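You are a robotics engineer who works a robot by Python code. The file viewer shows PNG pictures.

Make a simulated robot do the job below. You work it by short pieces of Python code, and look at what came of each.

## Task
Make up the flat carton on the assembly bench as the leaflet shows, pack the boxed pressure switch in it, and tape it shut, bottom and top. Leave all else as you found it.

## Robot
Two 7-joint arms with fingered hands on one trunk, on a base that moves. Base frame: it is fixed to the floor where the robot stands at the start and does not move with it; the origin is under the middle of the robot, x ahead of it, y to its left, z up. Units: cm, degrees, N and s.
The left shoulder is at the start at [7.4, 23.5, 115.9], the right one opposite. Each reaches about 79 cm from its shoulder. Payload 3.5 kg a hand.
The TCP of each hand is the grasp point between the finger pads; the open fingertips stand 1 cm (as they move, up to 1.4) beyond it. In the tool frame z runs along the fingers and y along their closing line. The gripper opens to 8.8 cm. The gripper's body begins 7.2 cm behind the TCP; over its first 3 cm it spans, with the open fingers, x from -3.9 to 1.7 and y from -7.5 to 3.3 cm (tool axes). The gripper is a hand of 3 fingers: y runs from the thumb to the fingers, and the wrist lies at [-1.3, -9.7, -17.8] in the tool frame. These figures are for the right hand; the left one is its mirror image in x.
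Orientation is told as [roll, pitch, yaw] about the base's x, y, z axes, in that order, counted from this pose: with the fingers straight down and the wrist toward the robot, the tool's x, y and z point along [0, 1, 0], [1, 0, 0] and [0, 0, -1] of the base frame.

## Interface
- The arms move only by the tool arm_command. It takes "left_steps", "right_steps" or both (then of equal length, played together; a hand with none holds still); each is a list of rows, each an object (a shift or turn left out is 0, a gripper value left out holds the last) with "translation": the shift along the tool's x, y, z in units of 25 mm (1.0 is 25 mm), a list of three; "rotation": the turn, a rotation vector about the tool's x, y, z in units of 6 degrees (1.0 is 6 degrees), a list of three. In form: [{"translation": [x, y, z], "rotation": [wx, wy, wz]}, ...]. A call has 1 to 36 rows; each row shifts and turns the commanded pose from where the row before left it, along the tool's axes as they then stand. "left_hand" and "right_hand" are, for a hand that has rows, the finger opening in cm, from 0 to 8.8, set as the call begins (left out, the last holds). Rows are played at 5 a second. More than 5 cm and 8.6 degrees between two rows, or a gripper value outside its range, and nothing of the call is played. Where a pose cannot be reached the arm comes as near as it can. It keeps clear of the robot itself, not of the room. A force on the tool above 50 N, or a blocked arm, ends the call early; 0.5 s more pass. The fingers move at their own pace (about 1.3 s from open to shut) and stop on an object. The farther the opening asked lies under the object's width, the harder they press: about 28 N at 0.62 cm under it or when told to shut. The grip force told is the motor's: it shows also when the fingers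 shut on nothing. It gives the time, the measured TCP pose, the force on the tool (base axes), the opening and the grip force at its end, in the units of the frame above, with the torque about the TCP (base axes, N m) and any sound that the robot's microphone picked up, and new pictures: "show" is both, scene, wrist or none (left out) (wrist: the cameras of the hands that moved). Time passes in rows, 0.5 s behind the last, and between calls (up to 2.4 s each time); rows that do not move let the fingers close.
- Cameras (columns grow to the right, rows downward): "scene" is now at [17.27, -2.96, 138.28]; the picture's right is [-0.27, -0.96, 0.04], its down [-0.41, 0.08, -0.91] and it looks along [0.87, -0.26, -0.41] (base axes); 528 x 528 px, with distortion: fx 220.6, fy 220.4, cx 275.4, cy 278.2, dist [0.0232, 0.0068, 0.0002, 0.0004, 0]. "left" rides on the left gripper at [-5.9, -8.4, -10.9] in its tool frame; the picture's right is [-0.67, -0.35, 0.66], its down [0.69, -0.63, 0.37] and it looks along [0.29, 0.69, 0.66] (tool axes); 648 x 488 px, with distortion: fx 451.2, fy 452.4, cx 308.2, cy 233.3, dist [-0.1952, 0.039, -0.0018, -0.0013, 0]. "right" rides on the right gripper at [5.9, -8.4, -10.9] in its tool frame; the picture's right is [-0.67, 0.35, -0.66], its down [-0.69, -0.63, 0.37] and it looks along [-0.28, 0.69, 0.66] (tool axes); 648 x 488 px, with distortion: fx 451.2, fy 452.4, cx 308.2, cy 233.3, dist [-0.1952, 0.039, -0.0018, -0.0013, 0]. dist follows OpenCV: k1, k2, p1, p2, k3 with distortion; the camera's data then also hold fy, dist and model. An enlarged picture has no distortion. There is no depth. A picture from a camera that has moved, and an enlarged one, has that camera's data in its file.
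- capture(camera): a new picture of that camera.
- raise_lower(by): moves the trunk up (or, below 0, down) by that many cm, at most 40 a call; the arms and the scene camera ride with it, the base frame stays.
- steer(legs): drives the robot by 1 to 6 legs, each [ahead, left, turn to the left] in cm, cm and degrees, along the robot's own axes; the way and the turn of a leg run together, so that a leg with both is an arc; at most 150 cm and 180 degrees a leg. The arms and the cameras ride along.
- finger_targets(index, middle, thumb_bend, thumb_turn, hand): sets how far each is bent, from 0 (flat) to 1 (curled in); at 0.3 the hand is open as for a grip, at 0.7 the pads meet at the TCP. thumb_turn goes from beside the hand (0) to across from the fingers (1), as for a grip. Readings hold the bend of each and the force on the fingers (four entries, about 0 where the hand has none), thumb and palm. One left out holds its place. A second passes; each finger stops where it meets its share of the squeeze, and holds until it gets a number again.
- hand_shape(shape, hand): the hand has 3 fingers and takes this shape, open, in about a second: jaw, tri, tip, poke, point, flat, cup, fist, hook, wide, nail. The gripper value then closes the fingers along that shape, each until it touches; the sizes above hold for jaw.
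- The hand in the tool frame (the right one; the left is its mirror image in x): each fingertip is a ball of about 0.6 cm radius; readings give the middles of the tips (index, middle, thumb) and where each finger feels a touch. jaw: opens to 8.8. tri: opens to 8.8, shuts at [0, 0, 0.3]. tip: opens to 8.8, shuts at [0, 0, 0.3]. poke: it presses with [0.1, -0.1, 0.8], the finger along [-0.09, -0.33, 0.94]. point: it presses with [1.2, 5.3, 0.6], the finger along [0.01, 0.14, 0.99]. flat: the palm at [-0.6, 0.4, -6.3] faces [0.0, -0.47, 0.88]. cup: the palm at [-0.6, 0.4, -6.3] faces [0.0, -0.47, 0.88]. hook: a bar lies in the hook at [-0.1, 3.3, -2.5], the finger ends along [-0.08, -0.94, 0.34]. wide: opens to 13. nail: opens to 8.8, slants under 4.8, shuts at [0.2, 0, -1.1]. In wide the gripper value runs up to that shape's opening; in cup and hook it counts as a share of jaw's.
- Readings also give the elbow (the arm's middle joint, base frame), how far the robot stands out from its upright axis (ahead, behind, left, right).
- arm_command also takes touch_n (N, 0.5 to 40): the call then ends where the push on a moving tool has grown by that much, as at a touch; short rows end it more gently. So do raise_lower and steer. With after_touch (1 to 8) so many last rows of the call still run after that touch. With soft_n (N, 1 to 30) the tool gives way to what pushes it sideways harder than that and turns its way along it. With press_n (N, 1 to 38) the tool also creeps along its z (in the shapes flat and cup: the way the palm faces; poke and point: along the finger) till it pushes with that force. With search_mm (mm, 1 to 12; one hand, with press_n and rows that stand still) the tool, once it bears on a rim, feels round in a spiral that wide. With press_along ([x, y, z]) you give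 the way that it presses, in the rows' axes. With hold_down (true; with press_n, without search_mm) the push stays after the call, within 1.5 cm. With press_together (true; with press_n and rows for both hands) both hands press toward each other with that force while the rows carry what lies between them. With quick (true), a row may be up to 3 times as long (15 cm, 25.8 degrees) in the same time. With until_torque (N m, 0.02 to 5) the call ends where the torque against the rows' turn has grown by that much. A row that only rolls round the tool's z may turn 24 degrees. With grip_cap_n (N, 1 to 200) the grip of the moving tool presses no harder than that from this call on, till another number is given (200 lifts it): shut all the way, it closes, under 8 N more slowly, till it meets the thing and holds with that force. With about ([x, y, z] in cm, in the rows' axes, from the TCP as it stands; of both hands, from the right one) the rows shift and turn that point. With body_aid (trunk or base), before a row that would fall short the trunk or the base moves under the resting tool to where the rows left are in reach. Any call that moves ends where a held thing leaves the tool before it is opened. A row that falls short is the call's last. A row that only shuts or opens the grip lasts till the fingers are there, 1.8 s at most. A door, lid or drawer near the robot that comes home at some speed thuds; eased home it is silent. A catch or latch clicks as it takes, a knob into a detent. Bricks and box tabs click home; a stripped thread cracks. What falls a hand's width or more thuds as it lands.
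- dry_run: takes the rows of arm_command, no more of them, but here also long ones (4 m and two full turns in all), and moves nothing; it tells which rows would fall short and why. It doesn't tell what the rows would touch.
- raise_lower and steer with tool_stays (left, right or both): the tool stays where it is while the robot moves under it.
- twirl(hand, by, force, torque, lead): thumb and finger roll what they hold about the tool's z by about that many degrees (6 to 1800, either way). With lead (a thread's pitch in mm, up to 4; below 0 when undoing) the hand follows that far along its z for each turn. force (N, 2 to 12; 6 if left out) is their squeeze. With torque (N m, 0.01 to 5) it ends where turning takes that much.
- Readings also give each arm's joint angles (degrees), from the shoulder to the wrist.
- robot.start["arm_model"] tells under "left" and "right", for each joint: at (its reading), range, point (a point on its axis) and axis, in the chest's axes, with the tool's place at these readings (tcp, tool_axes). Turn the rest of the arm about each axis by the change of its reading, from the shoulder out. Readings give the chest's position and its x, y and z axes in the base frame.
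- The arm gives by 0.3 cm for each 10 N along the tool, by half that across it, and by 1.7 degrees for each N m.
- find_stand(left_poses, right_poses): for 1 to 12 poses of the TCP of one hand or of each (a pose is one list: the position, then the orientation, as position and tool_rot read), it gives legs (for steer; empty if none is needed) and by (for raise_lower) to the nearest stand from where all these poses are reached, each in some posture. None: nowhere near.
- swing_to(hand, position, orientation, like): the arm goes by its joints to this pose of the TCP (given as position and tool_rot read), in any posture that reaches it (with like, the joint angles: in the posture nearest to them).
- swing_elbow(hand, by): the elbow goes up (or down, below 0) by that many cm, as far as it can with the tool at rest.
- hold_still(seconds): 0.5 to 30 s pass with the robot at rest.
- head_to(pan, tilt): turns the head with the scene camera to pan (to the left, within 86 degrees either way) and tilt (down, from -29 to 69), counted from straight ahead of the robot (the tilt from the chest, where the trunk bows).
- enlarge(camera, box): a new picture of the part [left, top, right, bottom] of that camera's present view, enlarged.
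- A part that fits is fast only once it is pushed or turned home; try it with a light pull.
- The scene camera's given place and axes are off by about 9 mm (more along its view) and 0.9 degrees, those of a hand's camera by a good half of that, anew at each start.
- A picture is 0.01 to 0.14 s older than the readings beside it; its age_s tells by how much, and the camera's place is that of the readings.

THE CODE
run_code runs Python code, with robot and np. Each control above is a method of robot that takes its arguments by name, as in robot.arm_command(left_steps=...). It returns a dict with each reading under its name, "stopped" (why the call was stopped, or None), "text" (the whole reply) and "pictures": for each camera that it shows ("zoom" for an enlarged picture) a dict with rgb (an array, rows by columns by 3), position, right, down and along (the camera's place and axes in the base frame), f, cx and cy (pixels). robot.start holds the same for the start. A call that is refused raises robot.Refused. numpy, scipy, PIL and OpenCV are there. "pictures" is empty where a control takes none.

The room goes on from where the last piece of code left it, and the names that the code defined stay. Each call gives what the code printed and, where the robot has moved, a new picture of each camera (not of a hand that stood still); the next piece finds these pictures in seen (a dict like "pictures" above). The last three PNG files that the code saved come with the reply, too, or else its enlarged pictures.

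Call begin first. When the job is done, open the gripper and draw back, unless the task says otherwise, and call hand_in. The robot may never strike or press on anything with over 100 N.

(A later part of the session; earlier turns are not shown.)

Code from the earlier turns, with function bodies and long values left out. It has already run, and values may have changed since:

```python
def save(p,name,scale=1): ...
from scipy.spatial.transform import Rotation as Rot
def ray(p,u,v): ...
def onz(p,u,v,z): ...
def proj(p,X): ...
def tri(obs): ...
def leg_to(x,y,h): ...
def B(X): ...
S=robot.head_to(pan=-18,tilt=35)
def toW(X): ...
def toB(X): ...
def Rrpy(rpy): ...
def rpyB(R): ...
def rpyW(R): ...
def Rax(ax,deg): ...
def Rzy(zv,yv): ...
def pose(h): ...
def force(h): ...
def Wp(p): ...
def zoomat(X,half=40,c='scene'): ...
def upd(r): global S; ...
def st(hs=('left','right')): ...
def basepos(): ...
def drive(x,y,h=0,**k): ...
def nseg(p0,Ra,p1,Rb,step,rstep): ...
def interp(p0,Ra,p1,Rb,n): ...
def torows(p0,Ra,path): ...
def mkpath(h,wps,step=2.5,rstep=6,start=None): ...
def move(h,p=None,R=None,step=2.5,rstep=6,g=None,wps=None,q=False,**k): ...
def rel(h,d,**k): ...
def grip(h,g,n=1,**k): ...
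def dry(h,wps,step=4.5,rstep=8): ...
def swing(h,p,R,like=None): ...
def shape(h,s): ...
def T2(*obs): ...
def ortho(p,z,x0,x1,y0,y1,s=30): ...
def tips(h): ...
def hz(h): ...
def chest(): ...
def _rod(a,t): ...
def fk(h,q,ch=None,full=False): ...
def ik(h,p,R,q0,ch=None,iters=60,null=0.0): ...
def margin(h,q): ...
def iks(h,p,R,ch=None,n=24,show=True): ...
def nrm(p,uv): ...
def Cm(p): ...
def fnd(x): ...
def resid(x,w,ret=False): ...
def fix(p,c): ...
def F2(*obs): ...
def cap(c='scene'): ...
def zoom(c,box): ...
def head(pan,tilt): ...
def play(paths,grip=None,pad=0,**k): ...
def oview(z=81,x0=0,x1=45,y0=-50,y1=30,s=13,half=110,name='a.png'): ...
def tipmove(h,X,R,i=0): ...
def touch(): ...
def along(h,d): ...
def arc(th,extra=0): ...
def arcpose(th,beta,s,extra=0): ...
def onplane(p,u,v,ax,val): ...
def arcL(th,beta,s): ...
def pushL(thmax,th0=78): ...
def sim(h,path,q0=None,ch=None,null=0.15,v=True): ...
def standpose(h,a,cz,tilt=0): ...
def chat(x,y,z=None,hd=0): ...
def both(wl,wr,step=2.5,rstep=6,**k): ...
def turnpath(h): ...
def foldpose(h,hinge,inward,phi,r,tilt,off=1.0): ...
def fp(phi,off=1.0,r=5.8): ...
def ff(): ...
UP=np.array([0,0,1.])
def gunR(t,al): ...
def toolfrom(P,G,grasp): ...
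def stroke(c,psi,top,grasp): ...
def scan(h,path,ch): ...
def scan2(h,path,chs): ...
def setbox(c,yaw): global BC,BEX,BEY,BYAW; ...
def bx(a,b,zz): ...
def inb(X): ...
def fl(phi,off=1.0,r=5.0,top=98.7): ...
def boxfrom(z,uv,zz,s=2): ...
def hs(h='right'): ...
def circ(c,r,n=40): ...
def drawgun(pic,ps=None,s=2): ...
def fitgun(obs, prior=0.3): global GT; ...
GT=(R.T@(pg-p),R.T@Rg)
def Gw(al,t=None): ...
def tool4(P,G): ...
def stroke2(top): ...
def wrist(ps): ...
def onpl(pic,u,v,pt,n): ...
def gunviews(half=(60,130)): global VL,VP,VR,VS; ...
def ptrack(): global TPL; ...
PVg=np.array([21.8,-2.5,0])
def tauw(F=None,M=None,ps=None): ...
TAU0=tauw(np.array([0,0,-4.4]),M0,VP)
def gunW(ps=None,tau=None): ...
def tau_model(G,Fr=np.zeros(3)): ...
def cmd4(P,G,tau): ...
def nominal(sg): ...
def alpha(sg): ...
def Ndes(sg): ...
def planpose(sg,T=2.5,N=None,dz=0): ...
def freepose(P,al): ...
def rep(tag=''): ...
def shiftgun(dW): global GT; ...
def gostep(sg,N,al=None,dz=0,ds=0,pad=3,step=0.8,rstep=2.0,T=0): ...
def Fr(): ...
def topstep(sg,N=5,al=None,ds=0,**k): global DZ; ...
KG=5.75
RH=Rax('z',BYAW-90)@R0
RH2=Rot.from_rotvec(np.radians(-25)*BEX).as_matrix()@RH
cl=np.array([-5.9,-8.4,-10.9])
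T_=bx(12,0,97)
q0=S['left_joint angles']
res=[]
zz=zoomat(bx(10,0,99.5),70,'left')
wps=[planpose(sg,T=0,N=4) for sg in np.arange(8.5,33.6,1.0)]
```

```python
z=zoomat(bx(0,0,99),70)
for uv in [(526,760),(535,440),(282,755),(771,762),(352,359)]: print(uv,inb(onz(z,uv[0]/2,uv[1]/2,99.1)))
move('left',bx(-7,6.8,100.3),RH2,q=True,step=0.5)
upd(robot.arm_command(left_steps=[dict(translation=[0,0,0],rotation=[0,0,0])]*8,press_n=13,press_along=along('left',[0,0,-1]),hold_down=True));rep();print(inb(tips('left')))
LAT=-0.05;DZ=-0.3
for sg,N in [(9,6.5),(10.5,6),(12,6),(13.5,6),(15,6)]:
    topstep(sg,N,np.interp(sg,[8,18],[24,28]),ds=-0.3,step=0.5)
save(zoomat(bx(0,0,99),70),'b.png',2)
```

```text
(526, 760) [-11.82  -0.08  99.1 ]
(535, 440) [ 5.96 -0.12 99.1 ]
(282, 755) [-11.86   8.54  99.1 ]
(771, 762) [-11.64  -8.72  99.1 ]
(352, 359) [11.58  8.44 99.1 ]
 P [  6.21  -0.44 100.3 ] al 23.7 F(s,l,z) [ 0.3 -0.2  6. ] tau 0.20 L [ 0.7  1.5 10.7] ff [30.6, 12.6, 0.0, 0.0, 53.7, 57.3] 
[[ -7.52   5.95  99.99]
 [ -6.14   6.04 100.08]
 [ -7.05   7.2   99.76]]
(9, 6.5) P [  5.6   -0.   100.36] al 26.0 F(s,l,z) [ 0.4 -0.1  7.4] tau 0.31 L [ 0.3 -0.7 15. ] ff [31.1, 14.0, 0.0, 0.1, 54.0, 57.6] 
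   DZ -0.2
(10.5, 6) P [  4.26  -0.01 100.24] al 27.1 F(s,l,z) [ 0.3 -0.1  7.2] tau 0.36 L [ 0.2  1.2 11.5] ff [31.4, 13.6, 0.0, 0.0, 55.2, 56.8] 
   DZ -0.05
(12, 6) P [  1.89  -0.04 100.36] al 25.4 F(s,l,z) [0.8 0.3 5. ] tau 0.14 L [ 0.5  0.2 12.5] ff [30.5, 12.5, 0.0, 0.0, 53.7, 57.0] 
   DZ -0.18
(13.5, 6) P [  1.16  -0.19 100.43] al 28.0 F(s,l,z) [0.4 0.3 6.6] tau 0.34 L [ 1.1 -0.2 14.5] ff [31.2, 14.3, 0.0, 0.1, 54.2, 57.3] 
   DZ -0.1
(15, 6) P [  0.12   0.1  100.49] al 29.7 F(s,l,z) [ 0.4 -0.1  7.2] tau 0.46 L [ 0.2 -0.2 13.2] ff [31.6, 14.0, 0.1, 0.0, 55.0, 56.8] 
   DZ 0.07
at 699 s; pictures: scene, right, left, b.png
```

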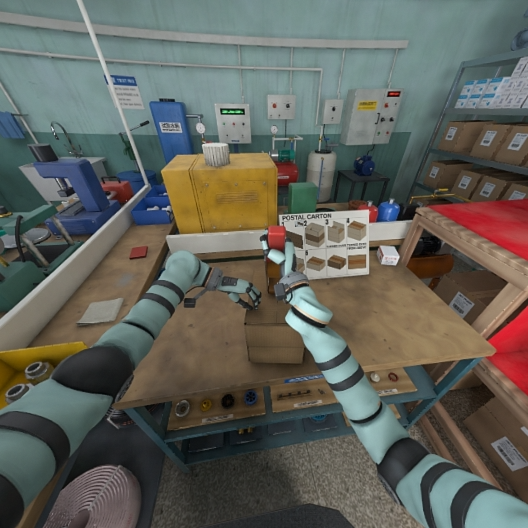

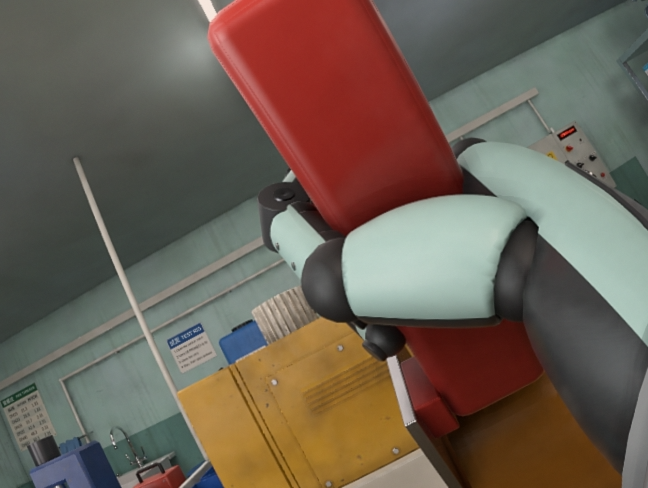

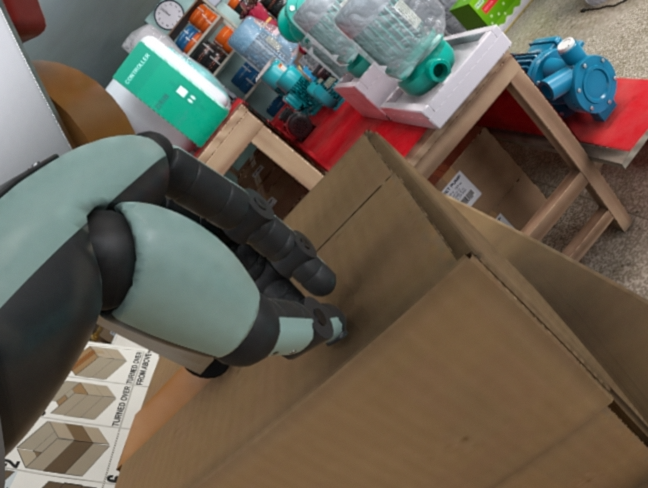

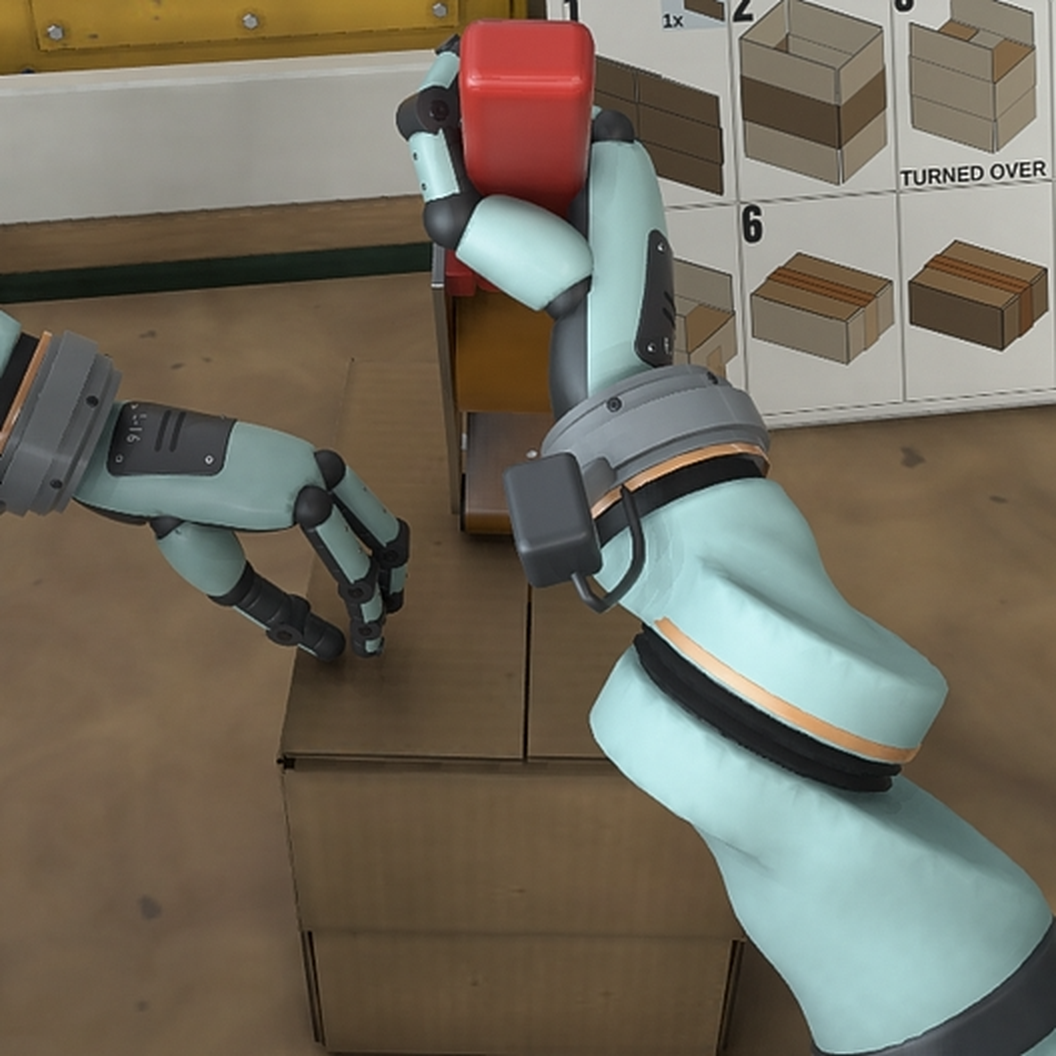

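```python
DZ=-0.05
for sg,N in [(16.5,5.5),(18,5.5),(19.5,5.5),(21,5),(22.5,5),(24,5)]:
    topstep(sg,N,np.interp(sg,[15,18,26],[27,31,50]),ds=-0.3,step=0.7)
z=zoomat(bx(-5,0,99),70);save(drawgun(z),'b.png')
save(drawgun(cap('left')),'c.png')
```

```text
(16.5, 5.5) P [ -2.43   0.04 100.29] al 29.0 F(s,l,z) [0.5 0.2 4.8] tau 0.17 L [-0.3  0.1 12.5] ff [30.4, 13.0, 0.0, 0.0, 53.6, 57.5] 
   DZ -0.15
(18, 5.5) P [ -3.87  -0.16 100.34] al 31.8 F(s,l,z) [0.7 0.2 5.1] tau 0.27 L [-0.8  0.8 13.6] ff [30.7, 13.5, 0.0, 0.0, 54.4, 57.7] 
   DZ -0.23
(19.5, 5.5) P [ -5.07  -0.1  100.39] al 35.7 F(s,l,z) [ 0.2 -0.3  6.1] tau 0.37 L [ 0.2  0.3 12.8] ff [31.1, 14.0, 0.0, 0.0, 54.6, 57.5] 
   DZ -0.1
(21, 5) P [ -6.69   0.02 100.09] al 38.4 F(s,l,z) [ 0.4 -0.2  5.2] tau 0.26 L [ 0.6  0.6 13.5] ff [30.9, 13.1, 0.0, 0.0, 54.6, 57.1] 
   DZ -0.06
(22.5, 5) P [ -9.04  -0.11 100.09] al 40.5 F(s,l,z) [0.1 0.2 4.1] tau 0.15 L [ 1.1 -0.6 12.5] ff [30.5, 12.9, 0.0, 0.0, 53.9, 57.0] 
   DZ -0.33
(24, 5) P [ -9.5   -0.14 100.28] al 46.6 F(s,l,z) [ 0.4 -0.2  5.3] tau 0.44 L [ 1.  -0.5 12.2] ff [31.2, 14.4, 0.1, 0.0, 55.2, 56.9] 
   DZ -0.24
at 710 s; pictures: scene, right, b.png, c.png
```

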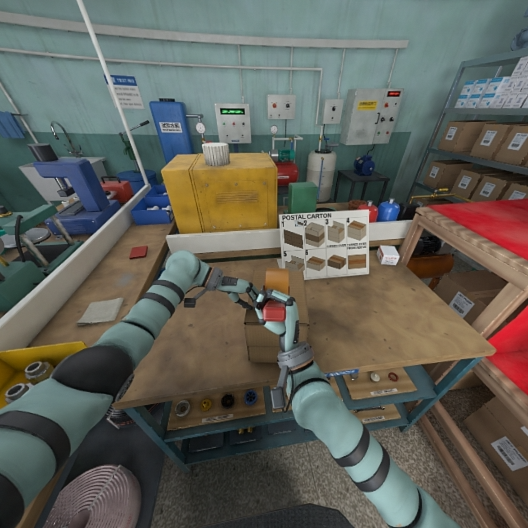

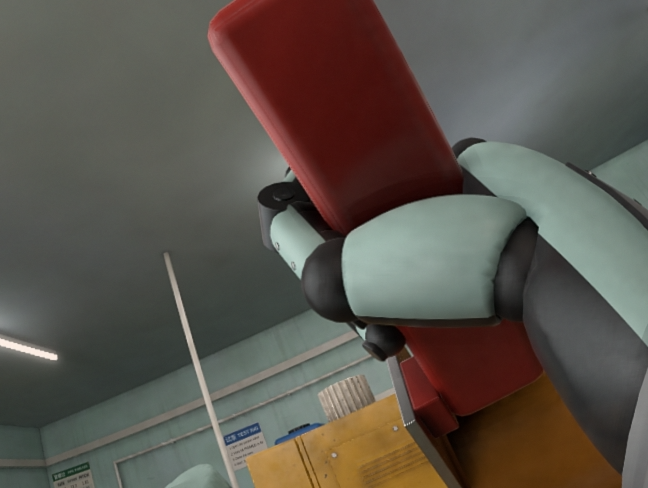

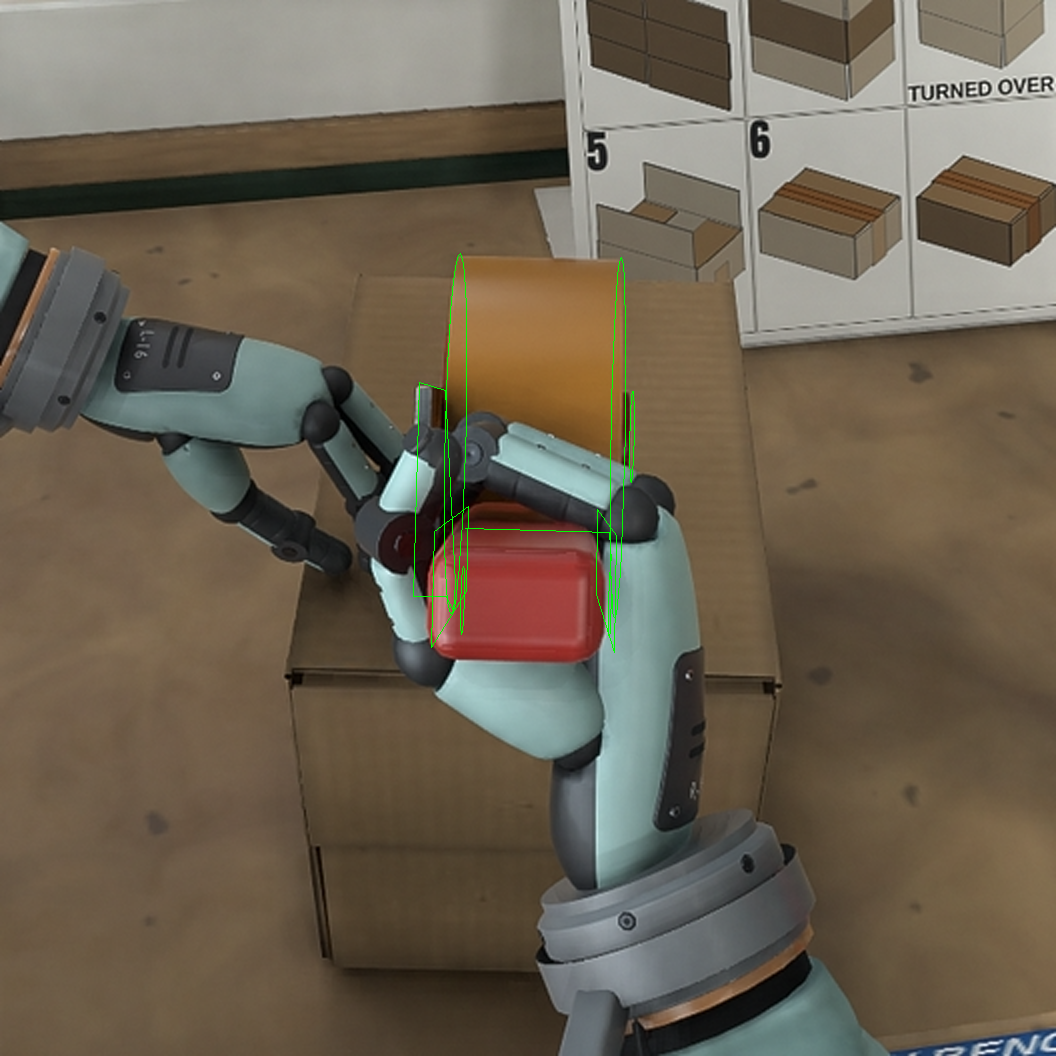

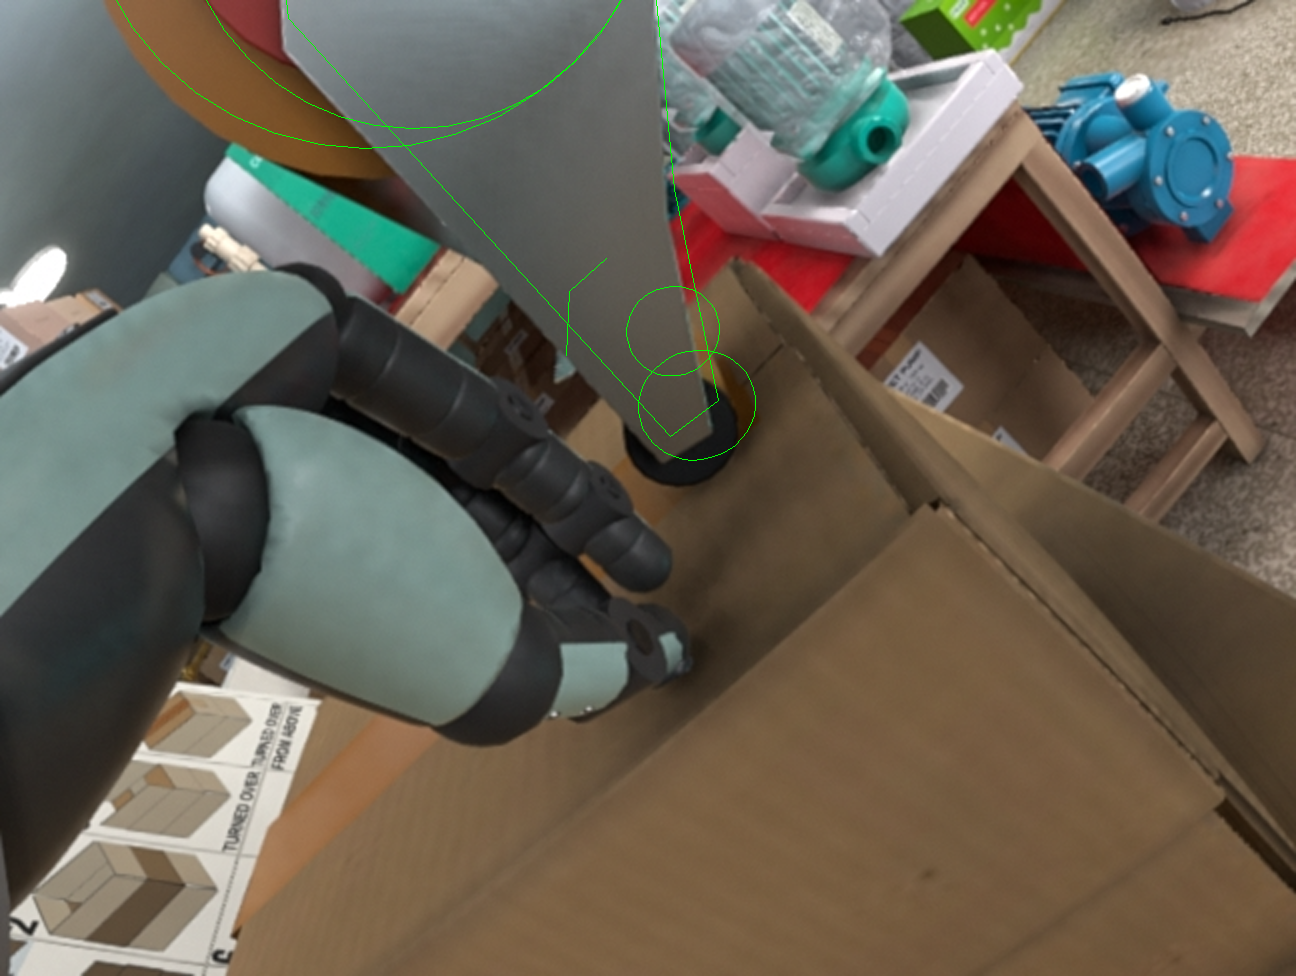

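```python
def onlat(p,u,v,lat):
    d=ray(p,u,v);d=np.array(d).ravel();o=p['position'];t=(lat-(o-BC)@BEY)/(d@BEY);return inb(o+t*d)
L_=cap('left')
print('roller',onlat(L_,681/2,429/2,2.6),'model',inb(gunW()[0]))
print('corner',onlat(L_,922/2,509/2,8.5),inb(onz(L_,922/2,509/2,99.1)),'seam end',onlat(L_,783/2,346/2,-0.05),inb(onz(L_,783/2,346/2,99.1)))
print('wall corner',onlat(L_,940/2,508/2,8.5),onlat(L_,1222/2,795/2,8.5))
```

```text
Traceback (most recent call last):
  File "code114", line 4, in <module>
    print('roller',onlat(L_,681/2,429/2,2.6),'model',inb(gunW()[0]))
                   ~~~~~^^^^^^^^^^^^^^^^^^^^
  File "code114", line 2, in onlat
    d=ray(p,u,v);d=np.array(d).ravel();o=p['position'];t=(lat-(o-BC)@BEY)/(d@BEY);return inb(o+t*d)
                                                                           ~^~~~
ValueError: matmul: Input operand 1 has a mismatch in its core dimension 0, with gufunc signature (n?,k),(k,m?)->(n?,m?) (size 3 is different from 6)
at 710 s; pictures: none, as the robot has not moved
```

```python
def onlat(p,u,v,lat):
    o,d=ray(p,u,v);t=(lat-(o-BC)@BEY)/(d@BEY);return inb(o+t*d)
print('roller',onlat(L_,681/2,429/2,2.6),'model',inb(gunW()[0]))
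print('corner',onlat(L_,922/2,509/2,8.5),inb(onz(L_,922/2,509/2,99.1)),'seam end',onlat(L_,783/2,346/2,-0.05),inb(onz(L_,783/2,346/2,99.1)))
print('wall corner',onlat(L_,940/2,508/2,8.5),onlat(L_,1222/2,795/2,8.5))
```

```text
roller [ -8.93   2.6  100.19] model [ -9.5   -0.14 100.28]
corner [-11.72   8.5   98.81] [-11.76   8.93  99.1 ] seam end [-11.35  -0.05  98.85] [-11.41   0.6   99.1 ]
wall corner [-11.91   8.5   98.6 ] [-11.84   8.5   88.44]
at 710 s; pictures: none, as the robot has not moved
```

```python
shiftgun(0.3*BEX)
DN=-0.2
def nstep(sg,N=4,al=None,gain=0.6,pad=3,step=0.5):
    global DN
    al=alpha(sg) if al is None else al
    P,n,t=nominal(sg);G=Gw(al)
    p,R=cmd4(P+n*DN,G,tau_model(G,N*n))
    move('right',p,R,step=step,rstep=1.8,q=True,pad=pad);rep((round(sg,1),N))
    r=G@PVg;r/=np.linalg.norm(r);c=0.05+0.95*(1-(r@n)**2)
    F=Fr();Nm=np.hypot(F[0],F[2])
    DN+=np.clip(gain*c*(Nm-N),-0.3,0.4);print('   N %.1f ang %.0f (nom %.0f) DN %.2f'%(Nm,np.degrees(np.arctan2(F[0],F[2])),np.degrees(np.arctan2(n@BEX,n[2])),DN))
    return Nm
for sg,al in [(25,48),(25.8,50),(26.3,51),(26.7,52),(27.1,53)]:
    if nstep(sg,4.5,al)>9: break
save(drawgun(cap('left')),'c.png')
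```

```text
(25, 4.5) P [-10.87   0.01  99.94] al 47.6 F(s,l,z) [-0.5 -0.2  4.9] tau 0.23 L [ 0.9  0.5 14.2] ff [30.5, 13.0, 0.1, 0.1, 54.4, 56.8] 
   N 4.9 ang -6 (nom 0) DN -0.09
(25.8, 4.5) P [-11.74  -0.02  99.98] al 49.1 F(s,l,z) [ 0.1 -0.1  4.6] tau 0.26 L [ 0.5  0.6 13.7] ff [30.9, 13.1, 0.0, 0.0, 54.6, 56.3] 
   N 4.6 ang 2 (nom 0) DN -0.05
(26.3, 4.5) P [-12.58  -0.09  99.83] al 49.4 F(s,l,z) [-0.4  0.3  3.5] tau 0.06 L [ 0.5 -0.1 13.1] ff [30.3, 13.2, 0.0, 0.0, 53.6, 57.9] 
   N 3.5 ang -6 (nom -7) DN -0.29
(26.7, 4.5) P [-12.11  -0.    99.97] al 52.2 F(s,l,z) [-0.1  0.7  3.8] tau 0.03 L [ 0.6  0.7 14. ] ff [30.3, 12.8, 0.1, 0.0, 53.8, 58.3] 
   N 3.8 ang -2 (nom -21) DN -0.39
(27.1, 4.5) P [-12.    -0.04 100.24] al 54.9 F(s,l,z) [ 0.3 -0.2  2.6] tau 0.00 L [ 0.3  0.4 13.8] ff [30.6, 12.4, 0.1, 0.0, 53.7, 58.5] 
   N 2.6 ang 6 (nom -35) DN -0.48
at 716 s; pictures: scene, right, c.png
```

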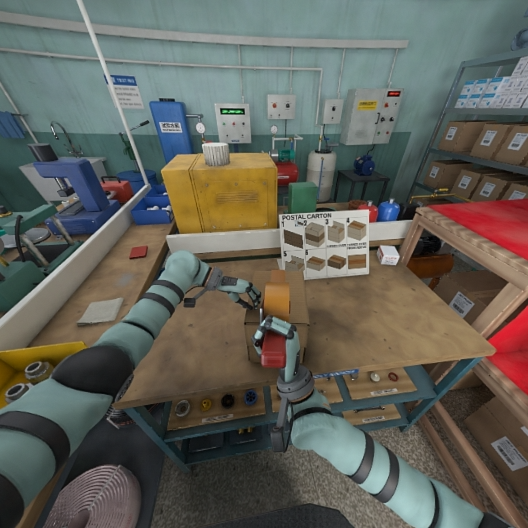

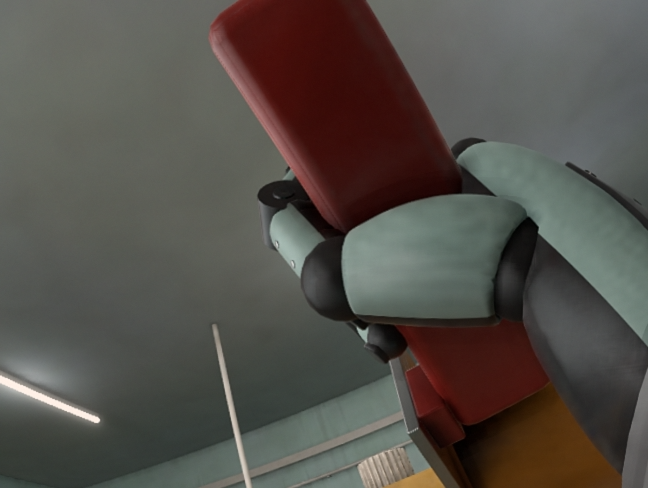

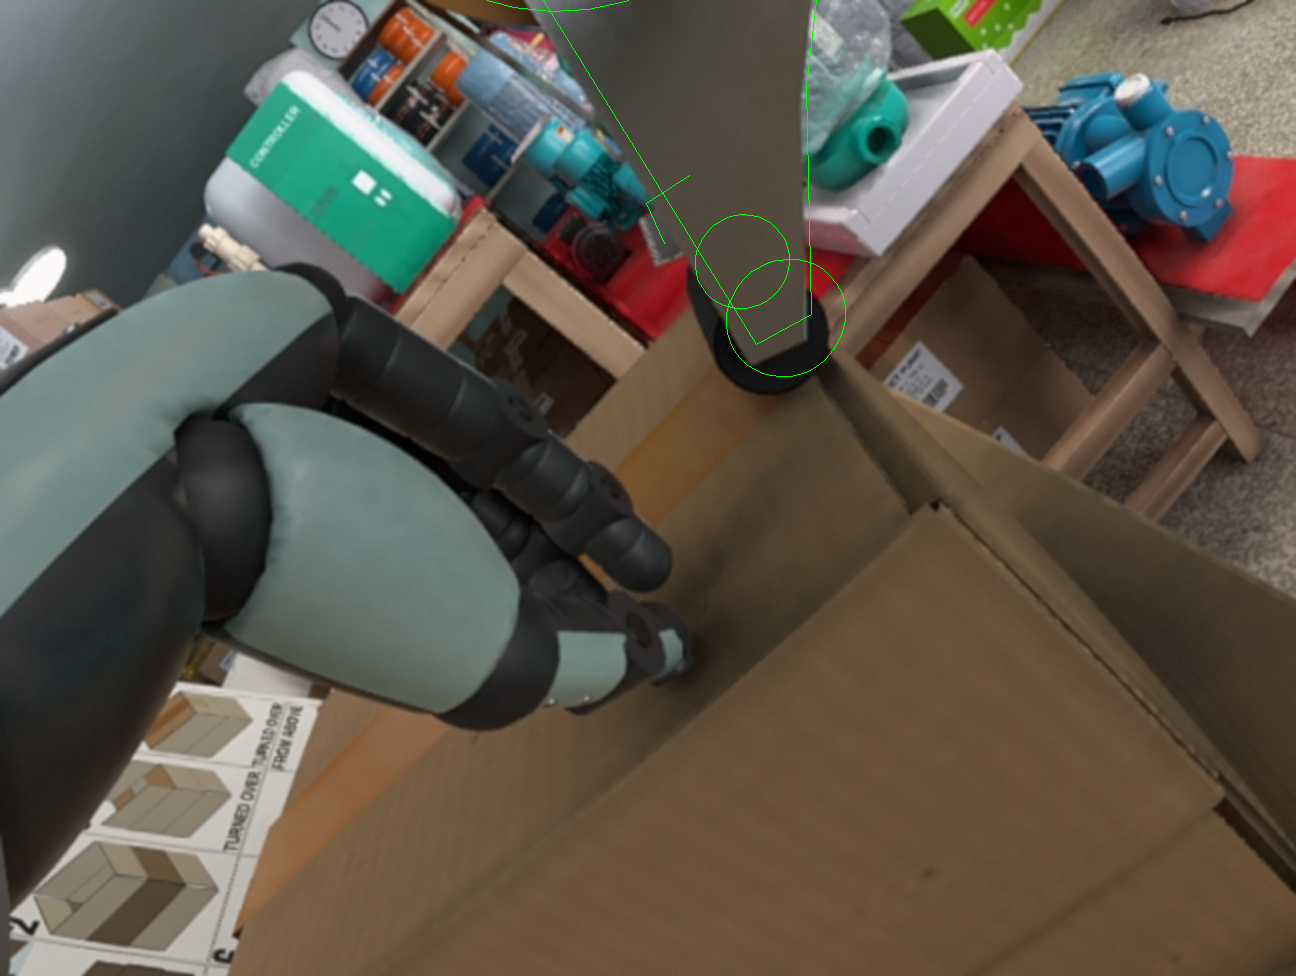

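```python
shiftgun(0.2*BEX)
DN=-0.15
for sg,al in [(27.1,54),(27.5,55),(27.9,56),(28.3,57)]:
    if nstep(sg,4,al,gain=0.4)>9: break
save(drawgun(cap('left')),'c.png')
```

```text
(27.1, 4) P [-12.68   0.09  99.85] al 54.1 F(s,l,z) [-1.5 -0.1  2.9] tau -0.17 L [ 0.3  0.3 13. ] ff [31.9, 11.8, 0.1, 0.0, 54.3, 59.2] 
   N 3.3 ang -27 (nom -35) DN -0.18
(27.5, 4) P [-12.46  -0.14 100.19] al 56.9 F(s,l,z) [-1.9  0.   2.8] tau -0.22 L [ 0.1  0.9 13.3] ff [32.1, 11.8, 0.0, 0.0, 54.0, 59.3] 
   N 3.4 ang -34 (nom -50) DN -0.19
(27.9, 4) P [-12.31  -0.01 100.31] al 59.2 F(s,l,z) [-4.1 -0.   4.2] tau -0.27 L [ 0.7  0.3 13. ] ff [32.3, 11.8, 0.1, 0.0, 53.7, 59.4] 
   N 5.8 ang -45 (nom -64) DN -0.11
(28.3, 4) P [-12.28  -0.17 100.52] al 62.0 F(s,l,z) [-5.7  0.2  5.2] tau -0.30 L [ 1.2  0.3 13. ] ff [32.9, 12.0, 0.0, 0.1, 53.9, 59.8] 
   N 7.7 ang -47 (nom -78) DN 0.28
at 721 s; pictures: scene, right, c.png
```

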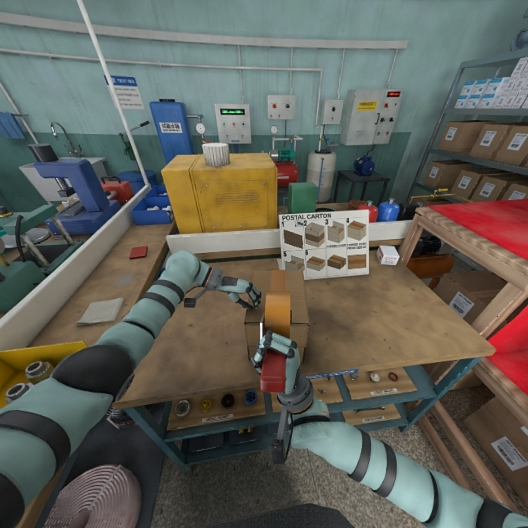

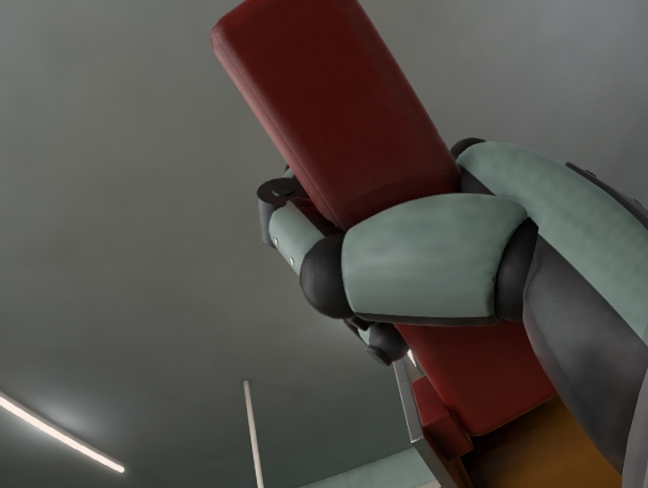

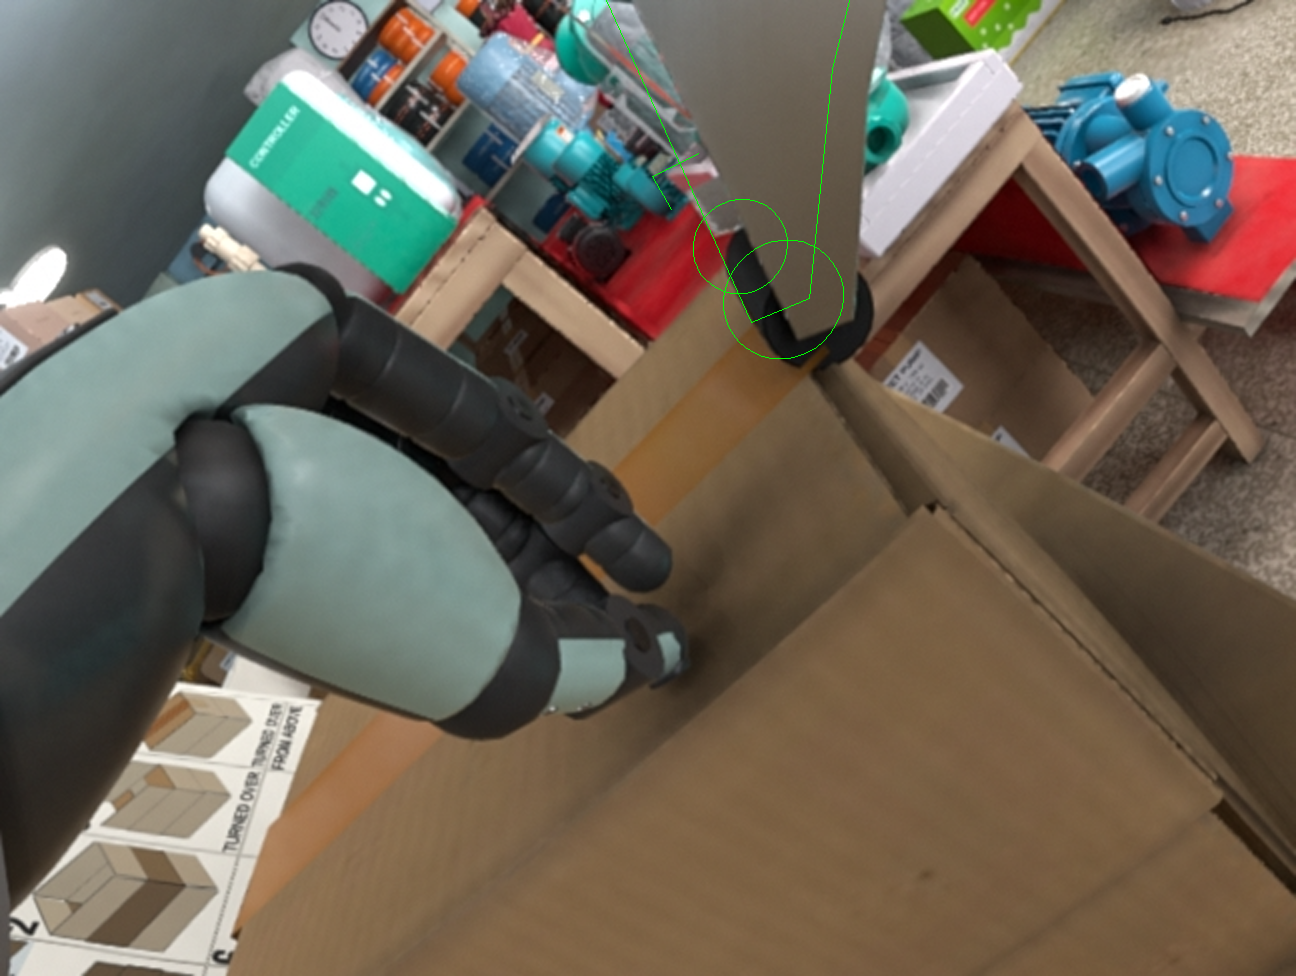

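```python
L_=cap('left');print('roller',onlat(L_,813/2,310/2,2.6),'model',inb(gunW()[0]))
KGN=3.2;TK=-0.05
def defl(tau): return np.degrees((max(tau,TK)-TAU0)/KG+min(tau-TK,0)/KGN)
def gunW(ps=None,tau=None):
    p,R=ps or pose('right');tau=tauw() if tau is None else tau
    Rg=R@GT[1];pv=p+R@GT[0]+Rg@PVg;Rg=Rg@Rax('z',defl(tau));return pv-Rg@PVg,Rg
def cmd4(P,G,tau):
    pv=np.array(P,float)+G@PVg;G0=G@Rax('z',-defl(tau));return tool4(pv-G0@PVg,G0)
rep()
def cmdN(sg,N,al,dn=0):
    P,n,t=nominal(sg);G=Gw(al);return cmd4(P+n*dn,G,tau_model(G,N*n))
for alm in [65,72,80]:
    wps=[cmdN(sg,3.5,np.interp(sg,[27.8,30],[62,alm])) for sg in np.arange(28,34,0.5)]
    print(alm,'tau',tau_model(Gw(alm),-3.5*BEX));dry('right',wps);sim('right',wps)
```

```text
roller [-12.53   2.6   99.96] model [-12.28  -0.17 100.52]
 P [-12.72  -0.16  99.91] al 60.0 F(s,l,z) [-5.7  0.2  5.2] tau -0.30 L [ 1.2  0.3 13. ] ff [32.9, 12.0, 0.0, 0.1, 53.9, 59.8] 
65 tau -0.8163145140878916
every row is in reach
right fingertips at the last pose, as now bent (base frame): [[177.7, -30.5, 104.7], [178.9, -30.4, 104.4], [175.2, -31.0, 108.0]]
right worst err 0.0 min margin 34 end q [ 13.  22. -51.  95.  -4.  83.  -4.] elbow [-35. -12.  96.]
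72 tau -0.7388496040855521
every row is in reach
right fingertips at the last pose, as now bent (base frame): [[176.6, -30.7, 102.3], [177.8, -30.6, 102.1], [173.7, -31.3, 105.3]]
right worst err 0.0 min margin 35 end q [ 14.  20. -52.  89. -13.  92.  -8.] elbow [-35. -11.  96.]
80 tau -0.6369060877060471
every row is in reach
right fingertips at the last pose, as now bent (base frame): [[175.6, -30.9, 99.5], [176.8, -30.8, 99.4], [172.5, -31.6, 102.2]]
right worst err 0.0 min margin 35 end q [ 15.  18. -53.  81. -23. 104. -14.] elbow [-34. -10.  96.]
at 721 s; pictures: scene
```

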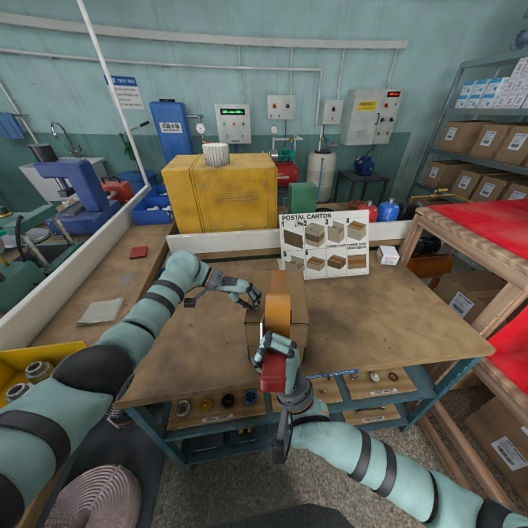

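```python
DN=-0.05
for sg,al in [(27.7,63),(28.1,65),(28.5,67),(29.0,69),(29.6,70)]:
    if nstep(sg,3.8,al,gain=0.4)>9: break
save(drawgun(cap('left')),'c.png')
```

```text
(27.7, 3.8) P [-12.74  -0.08  99.78] al 64.1 F(s,l,z) [-7.3  0.1  5.7] tau -0.35 L [ 2.8 -0.5 12.1] ff [32.8, 11.4, 0.0, 0.0, 53.9, 59.4] 
   N 9.3 ang -52 (nom -57) DN 0.06
at 722 s; pictures: scene, right, c.png
```

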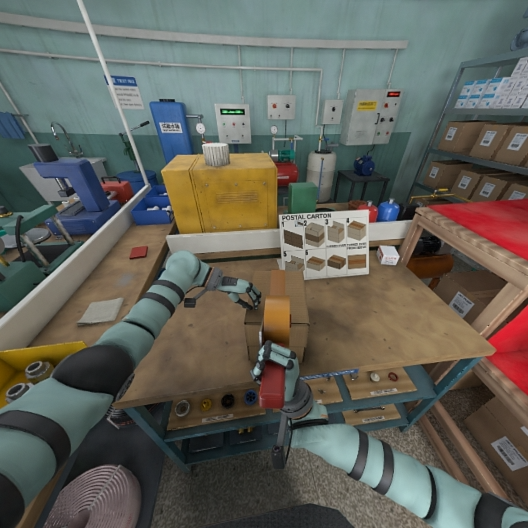

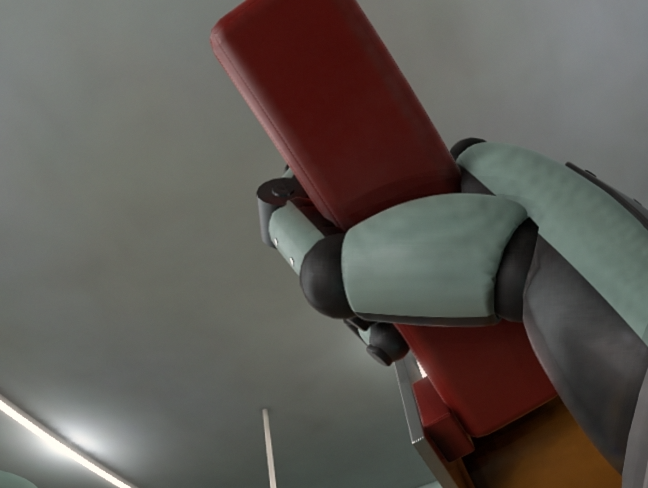

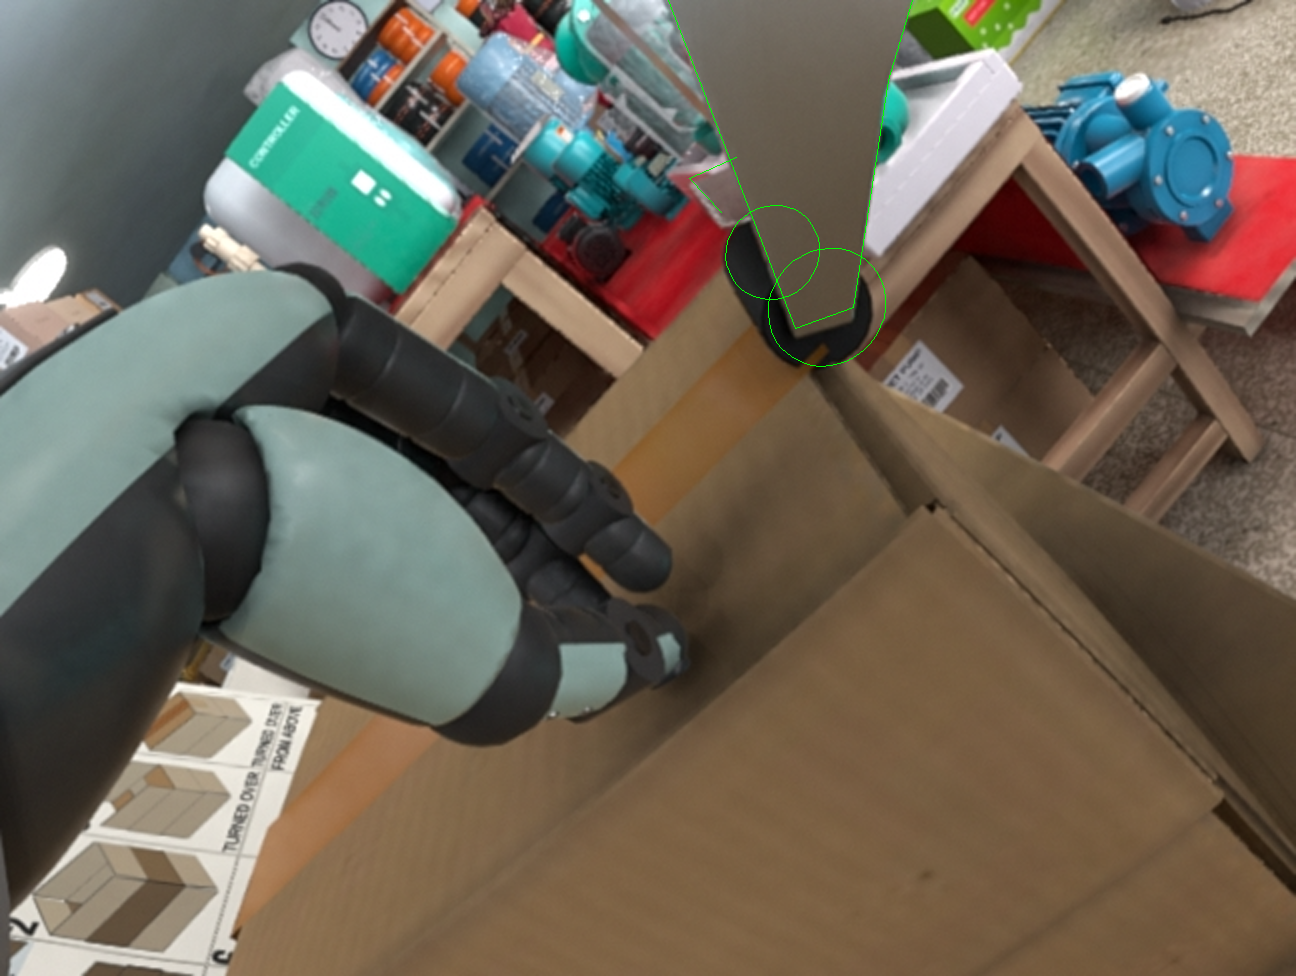

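```python
DN=0.22
for sg,al in [(27.8,64),(28.1,65),(28.5,67),(29.0,69)]:
    if nstep(sg,3.8,al,gain=0.4)>9: break
save(drawgun(cap('left')),'c.png')
```

```text
(27.8, 3.8) P [-12.76  -0.05 100.19] al 66.1 F(s,l,z) [-0.7 -0.   1.3] tau -0.35 L [ 1.1  1.1 13.3] ff [32.6, 10.2, 0.1, 0.0, 55.4, 58.9] 
   N 1.4 ang -28 (nom -60) DN 0.17
(28.1, 3.8) P [-12.56   0.09 100.9 ] al 69.5 F(s,l,z) [ 0.  -0.   0.3] tau -0.38 L [-0.   0.5 13.3] ff [33.0, 9.7, 0.0, 0.0, 56.3, 59.1] 
   N 0.3 ang 9 (nom -71) DN 0.04
(28.5, 3.8) P [-12.57  -0.07 100.74] al 73.1 F(s,l,z) [-0.1  0.3  0.4] tau -0.43 L [-0.7  0.5 13.2] ff [32.6, 9.4, 0.0, 0.0, 56.4, 58.7] 
   N 0.4 ang -15 (nom -85) DN -0.26
(29.0, 3.8) P [-11.63  -0.1  101.9 ] al 78.6 F(s,l,z) [-0.2 -0.1  1.1] tau -0.29 L [-0.4  0.1 13.4] ff [32.0, 9.3, 0.0, 0.0, 55.6, 58.1] 
   N 1.2 ang -11 (nom -90) DN -0.53
at 728 s; pictures: scene, right, c.png
```

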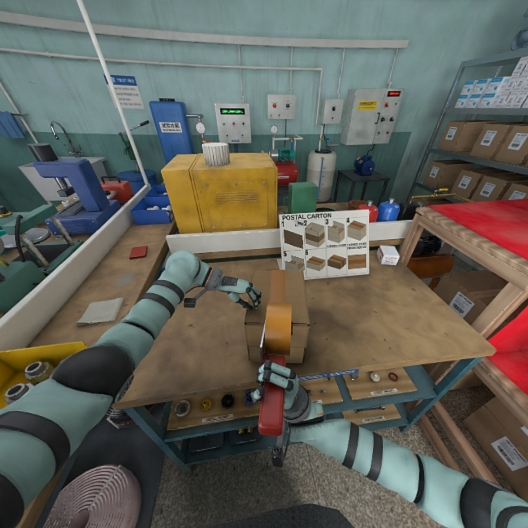

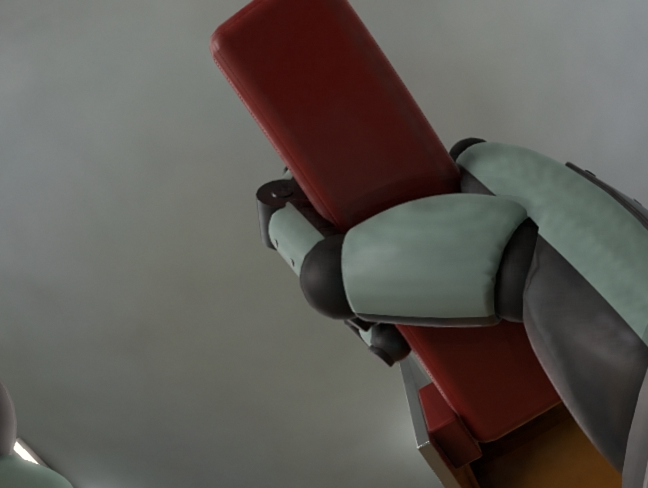

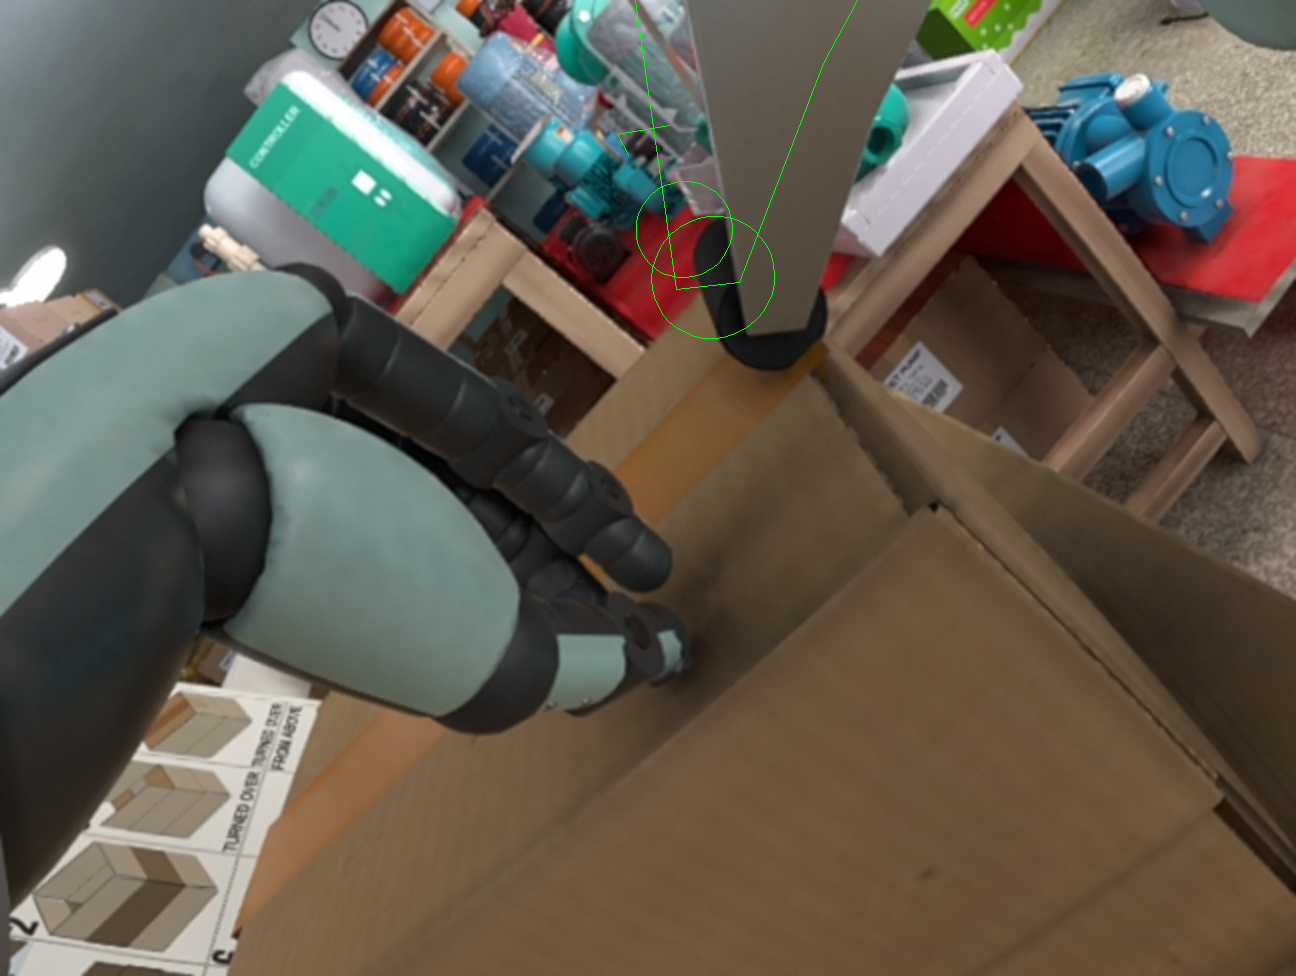

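```python
L_=cap('left');rr=onlat(L_,772/2,312/2,2.6);print('roller',rr,'model',inb(gunW()[0]))
P,G=gunW();shiftgun(bx(rr[0]-0.25,-0.05,rr[2]+0.05)-P);rep('recal')
def cmdF(s,zz,al,Fs,Fz):
    G=Gw(al);return cmd4(bx(s,LAT,zz),G,tau_model(G,Fs*BEX+Fz*UP))
wps=[cmdF(-11.9,100.25,80,0,2),cmdF(-11.9,100.25,86,0,2.5),cmdF(-13.4,98.6,86,-3,0),cmdF(-13.4,94,86,-3,0)]
dry('right',wps);sim('right',mkpath('right',wps))
for p,R in wps: print(inb(p+R@[-1.3,-9.7,-17.8]),inb(p+R@[5.9,-8.4,-10.9]))
```

```text
roller [-11.93   2.6  100.57] model [-11.63  -0.1  101.9 ]
recal P [-12.33  -0.05 100.61] al 74.9 F(s,l,z) [-0.2 -0.1  1.1] tau -0.30 L [-0.4  0.1 13.4] ff [32.0, 9.3, 0.0, 0.0, 55.6, 58.1] 
every row is in reach
right fingertips at the last pose, as now bent (base frame): [[174.8, -30.9, 97.5], [176.1, -30.7, 97.5], [171.4, -31.4, 99.8]]
right worst err 0.0 min margin 40 end q [ 18.  17. -54.  74. -33. 114. -23.] elbow [-32.  -9.  96.]
[-32.98  -6.59  91.62] [-38.91  -0.03  96.4 ]
[-32.28  -6.59  89.43] [-38.59  -0.03  93.7 ]
[-31.12  -6.59  88.24] [-38.1   -0.03  91.3 ]
[-31.12  -6.59  83.64] [-38.1   -0.03  86.7 ]
at 728 s; pictures: scene
```

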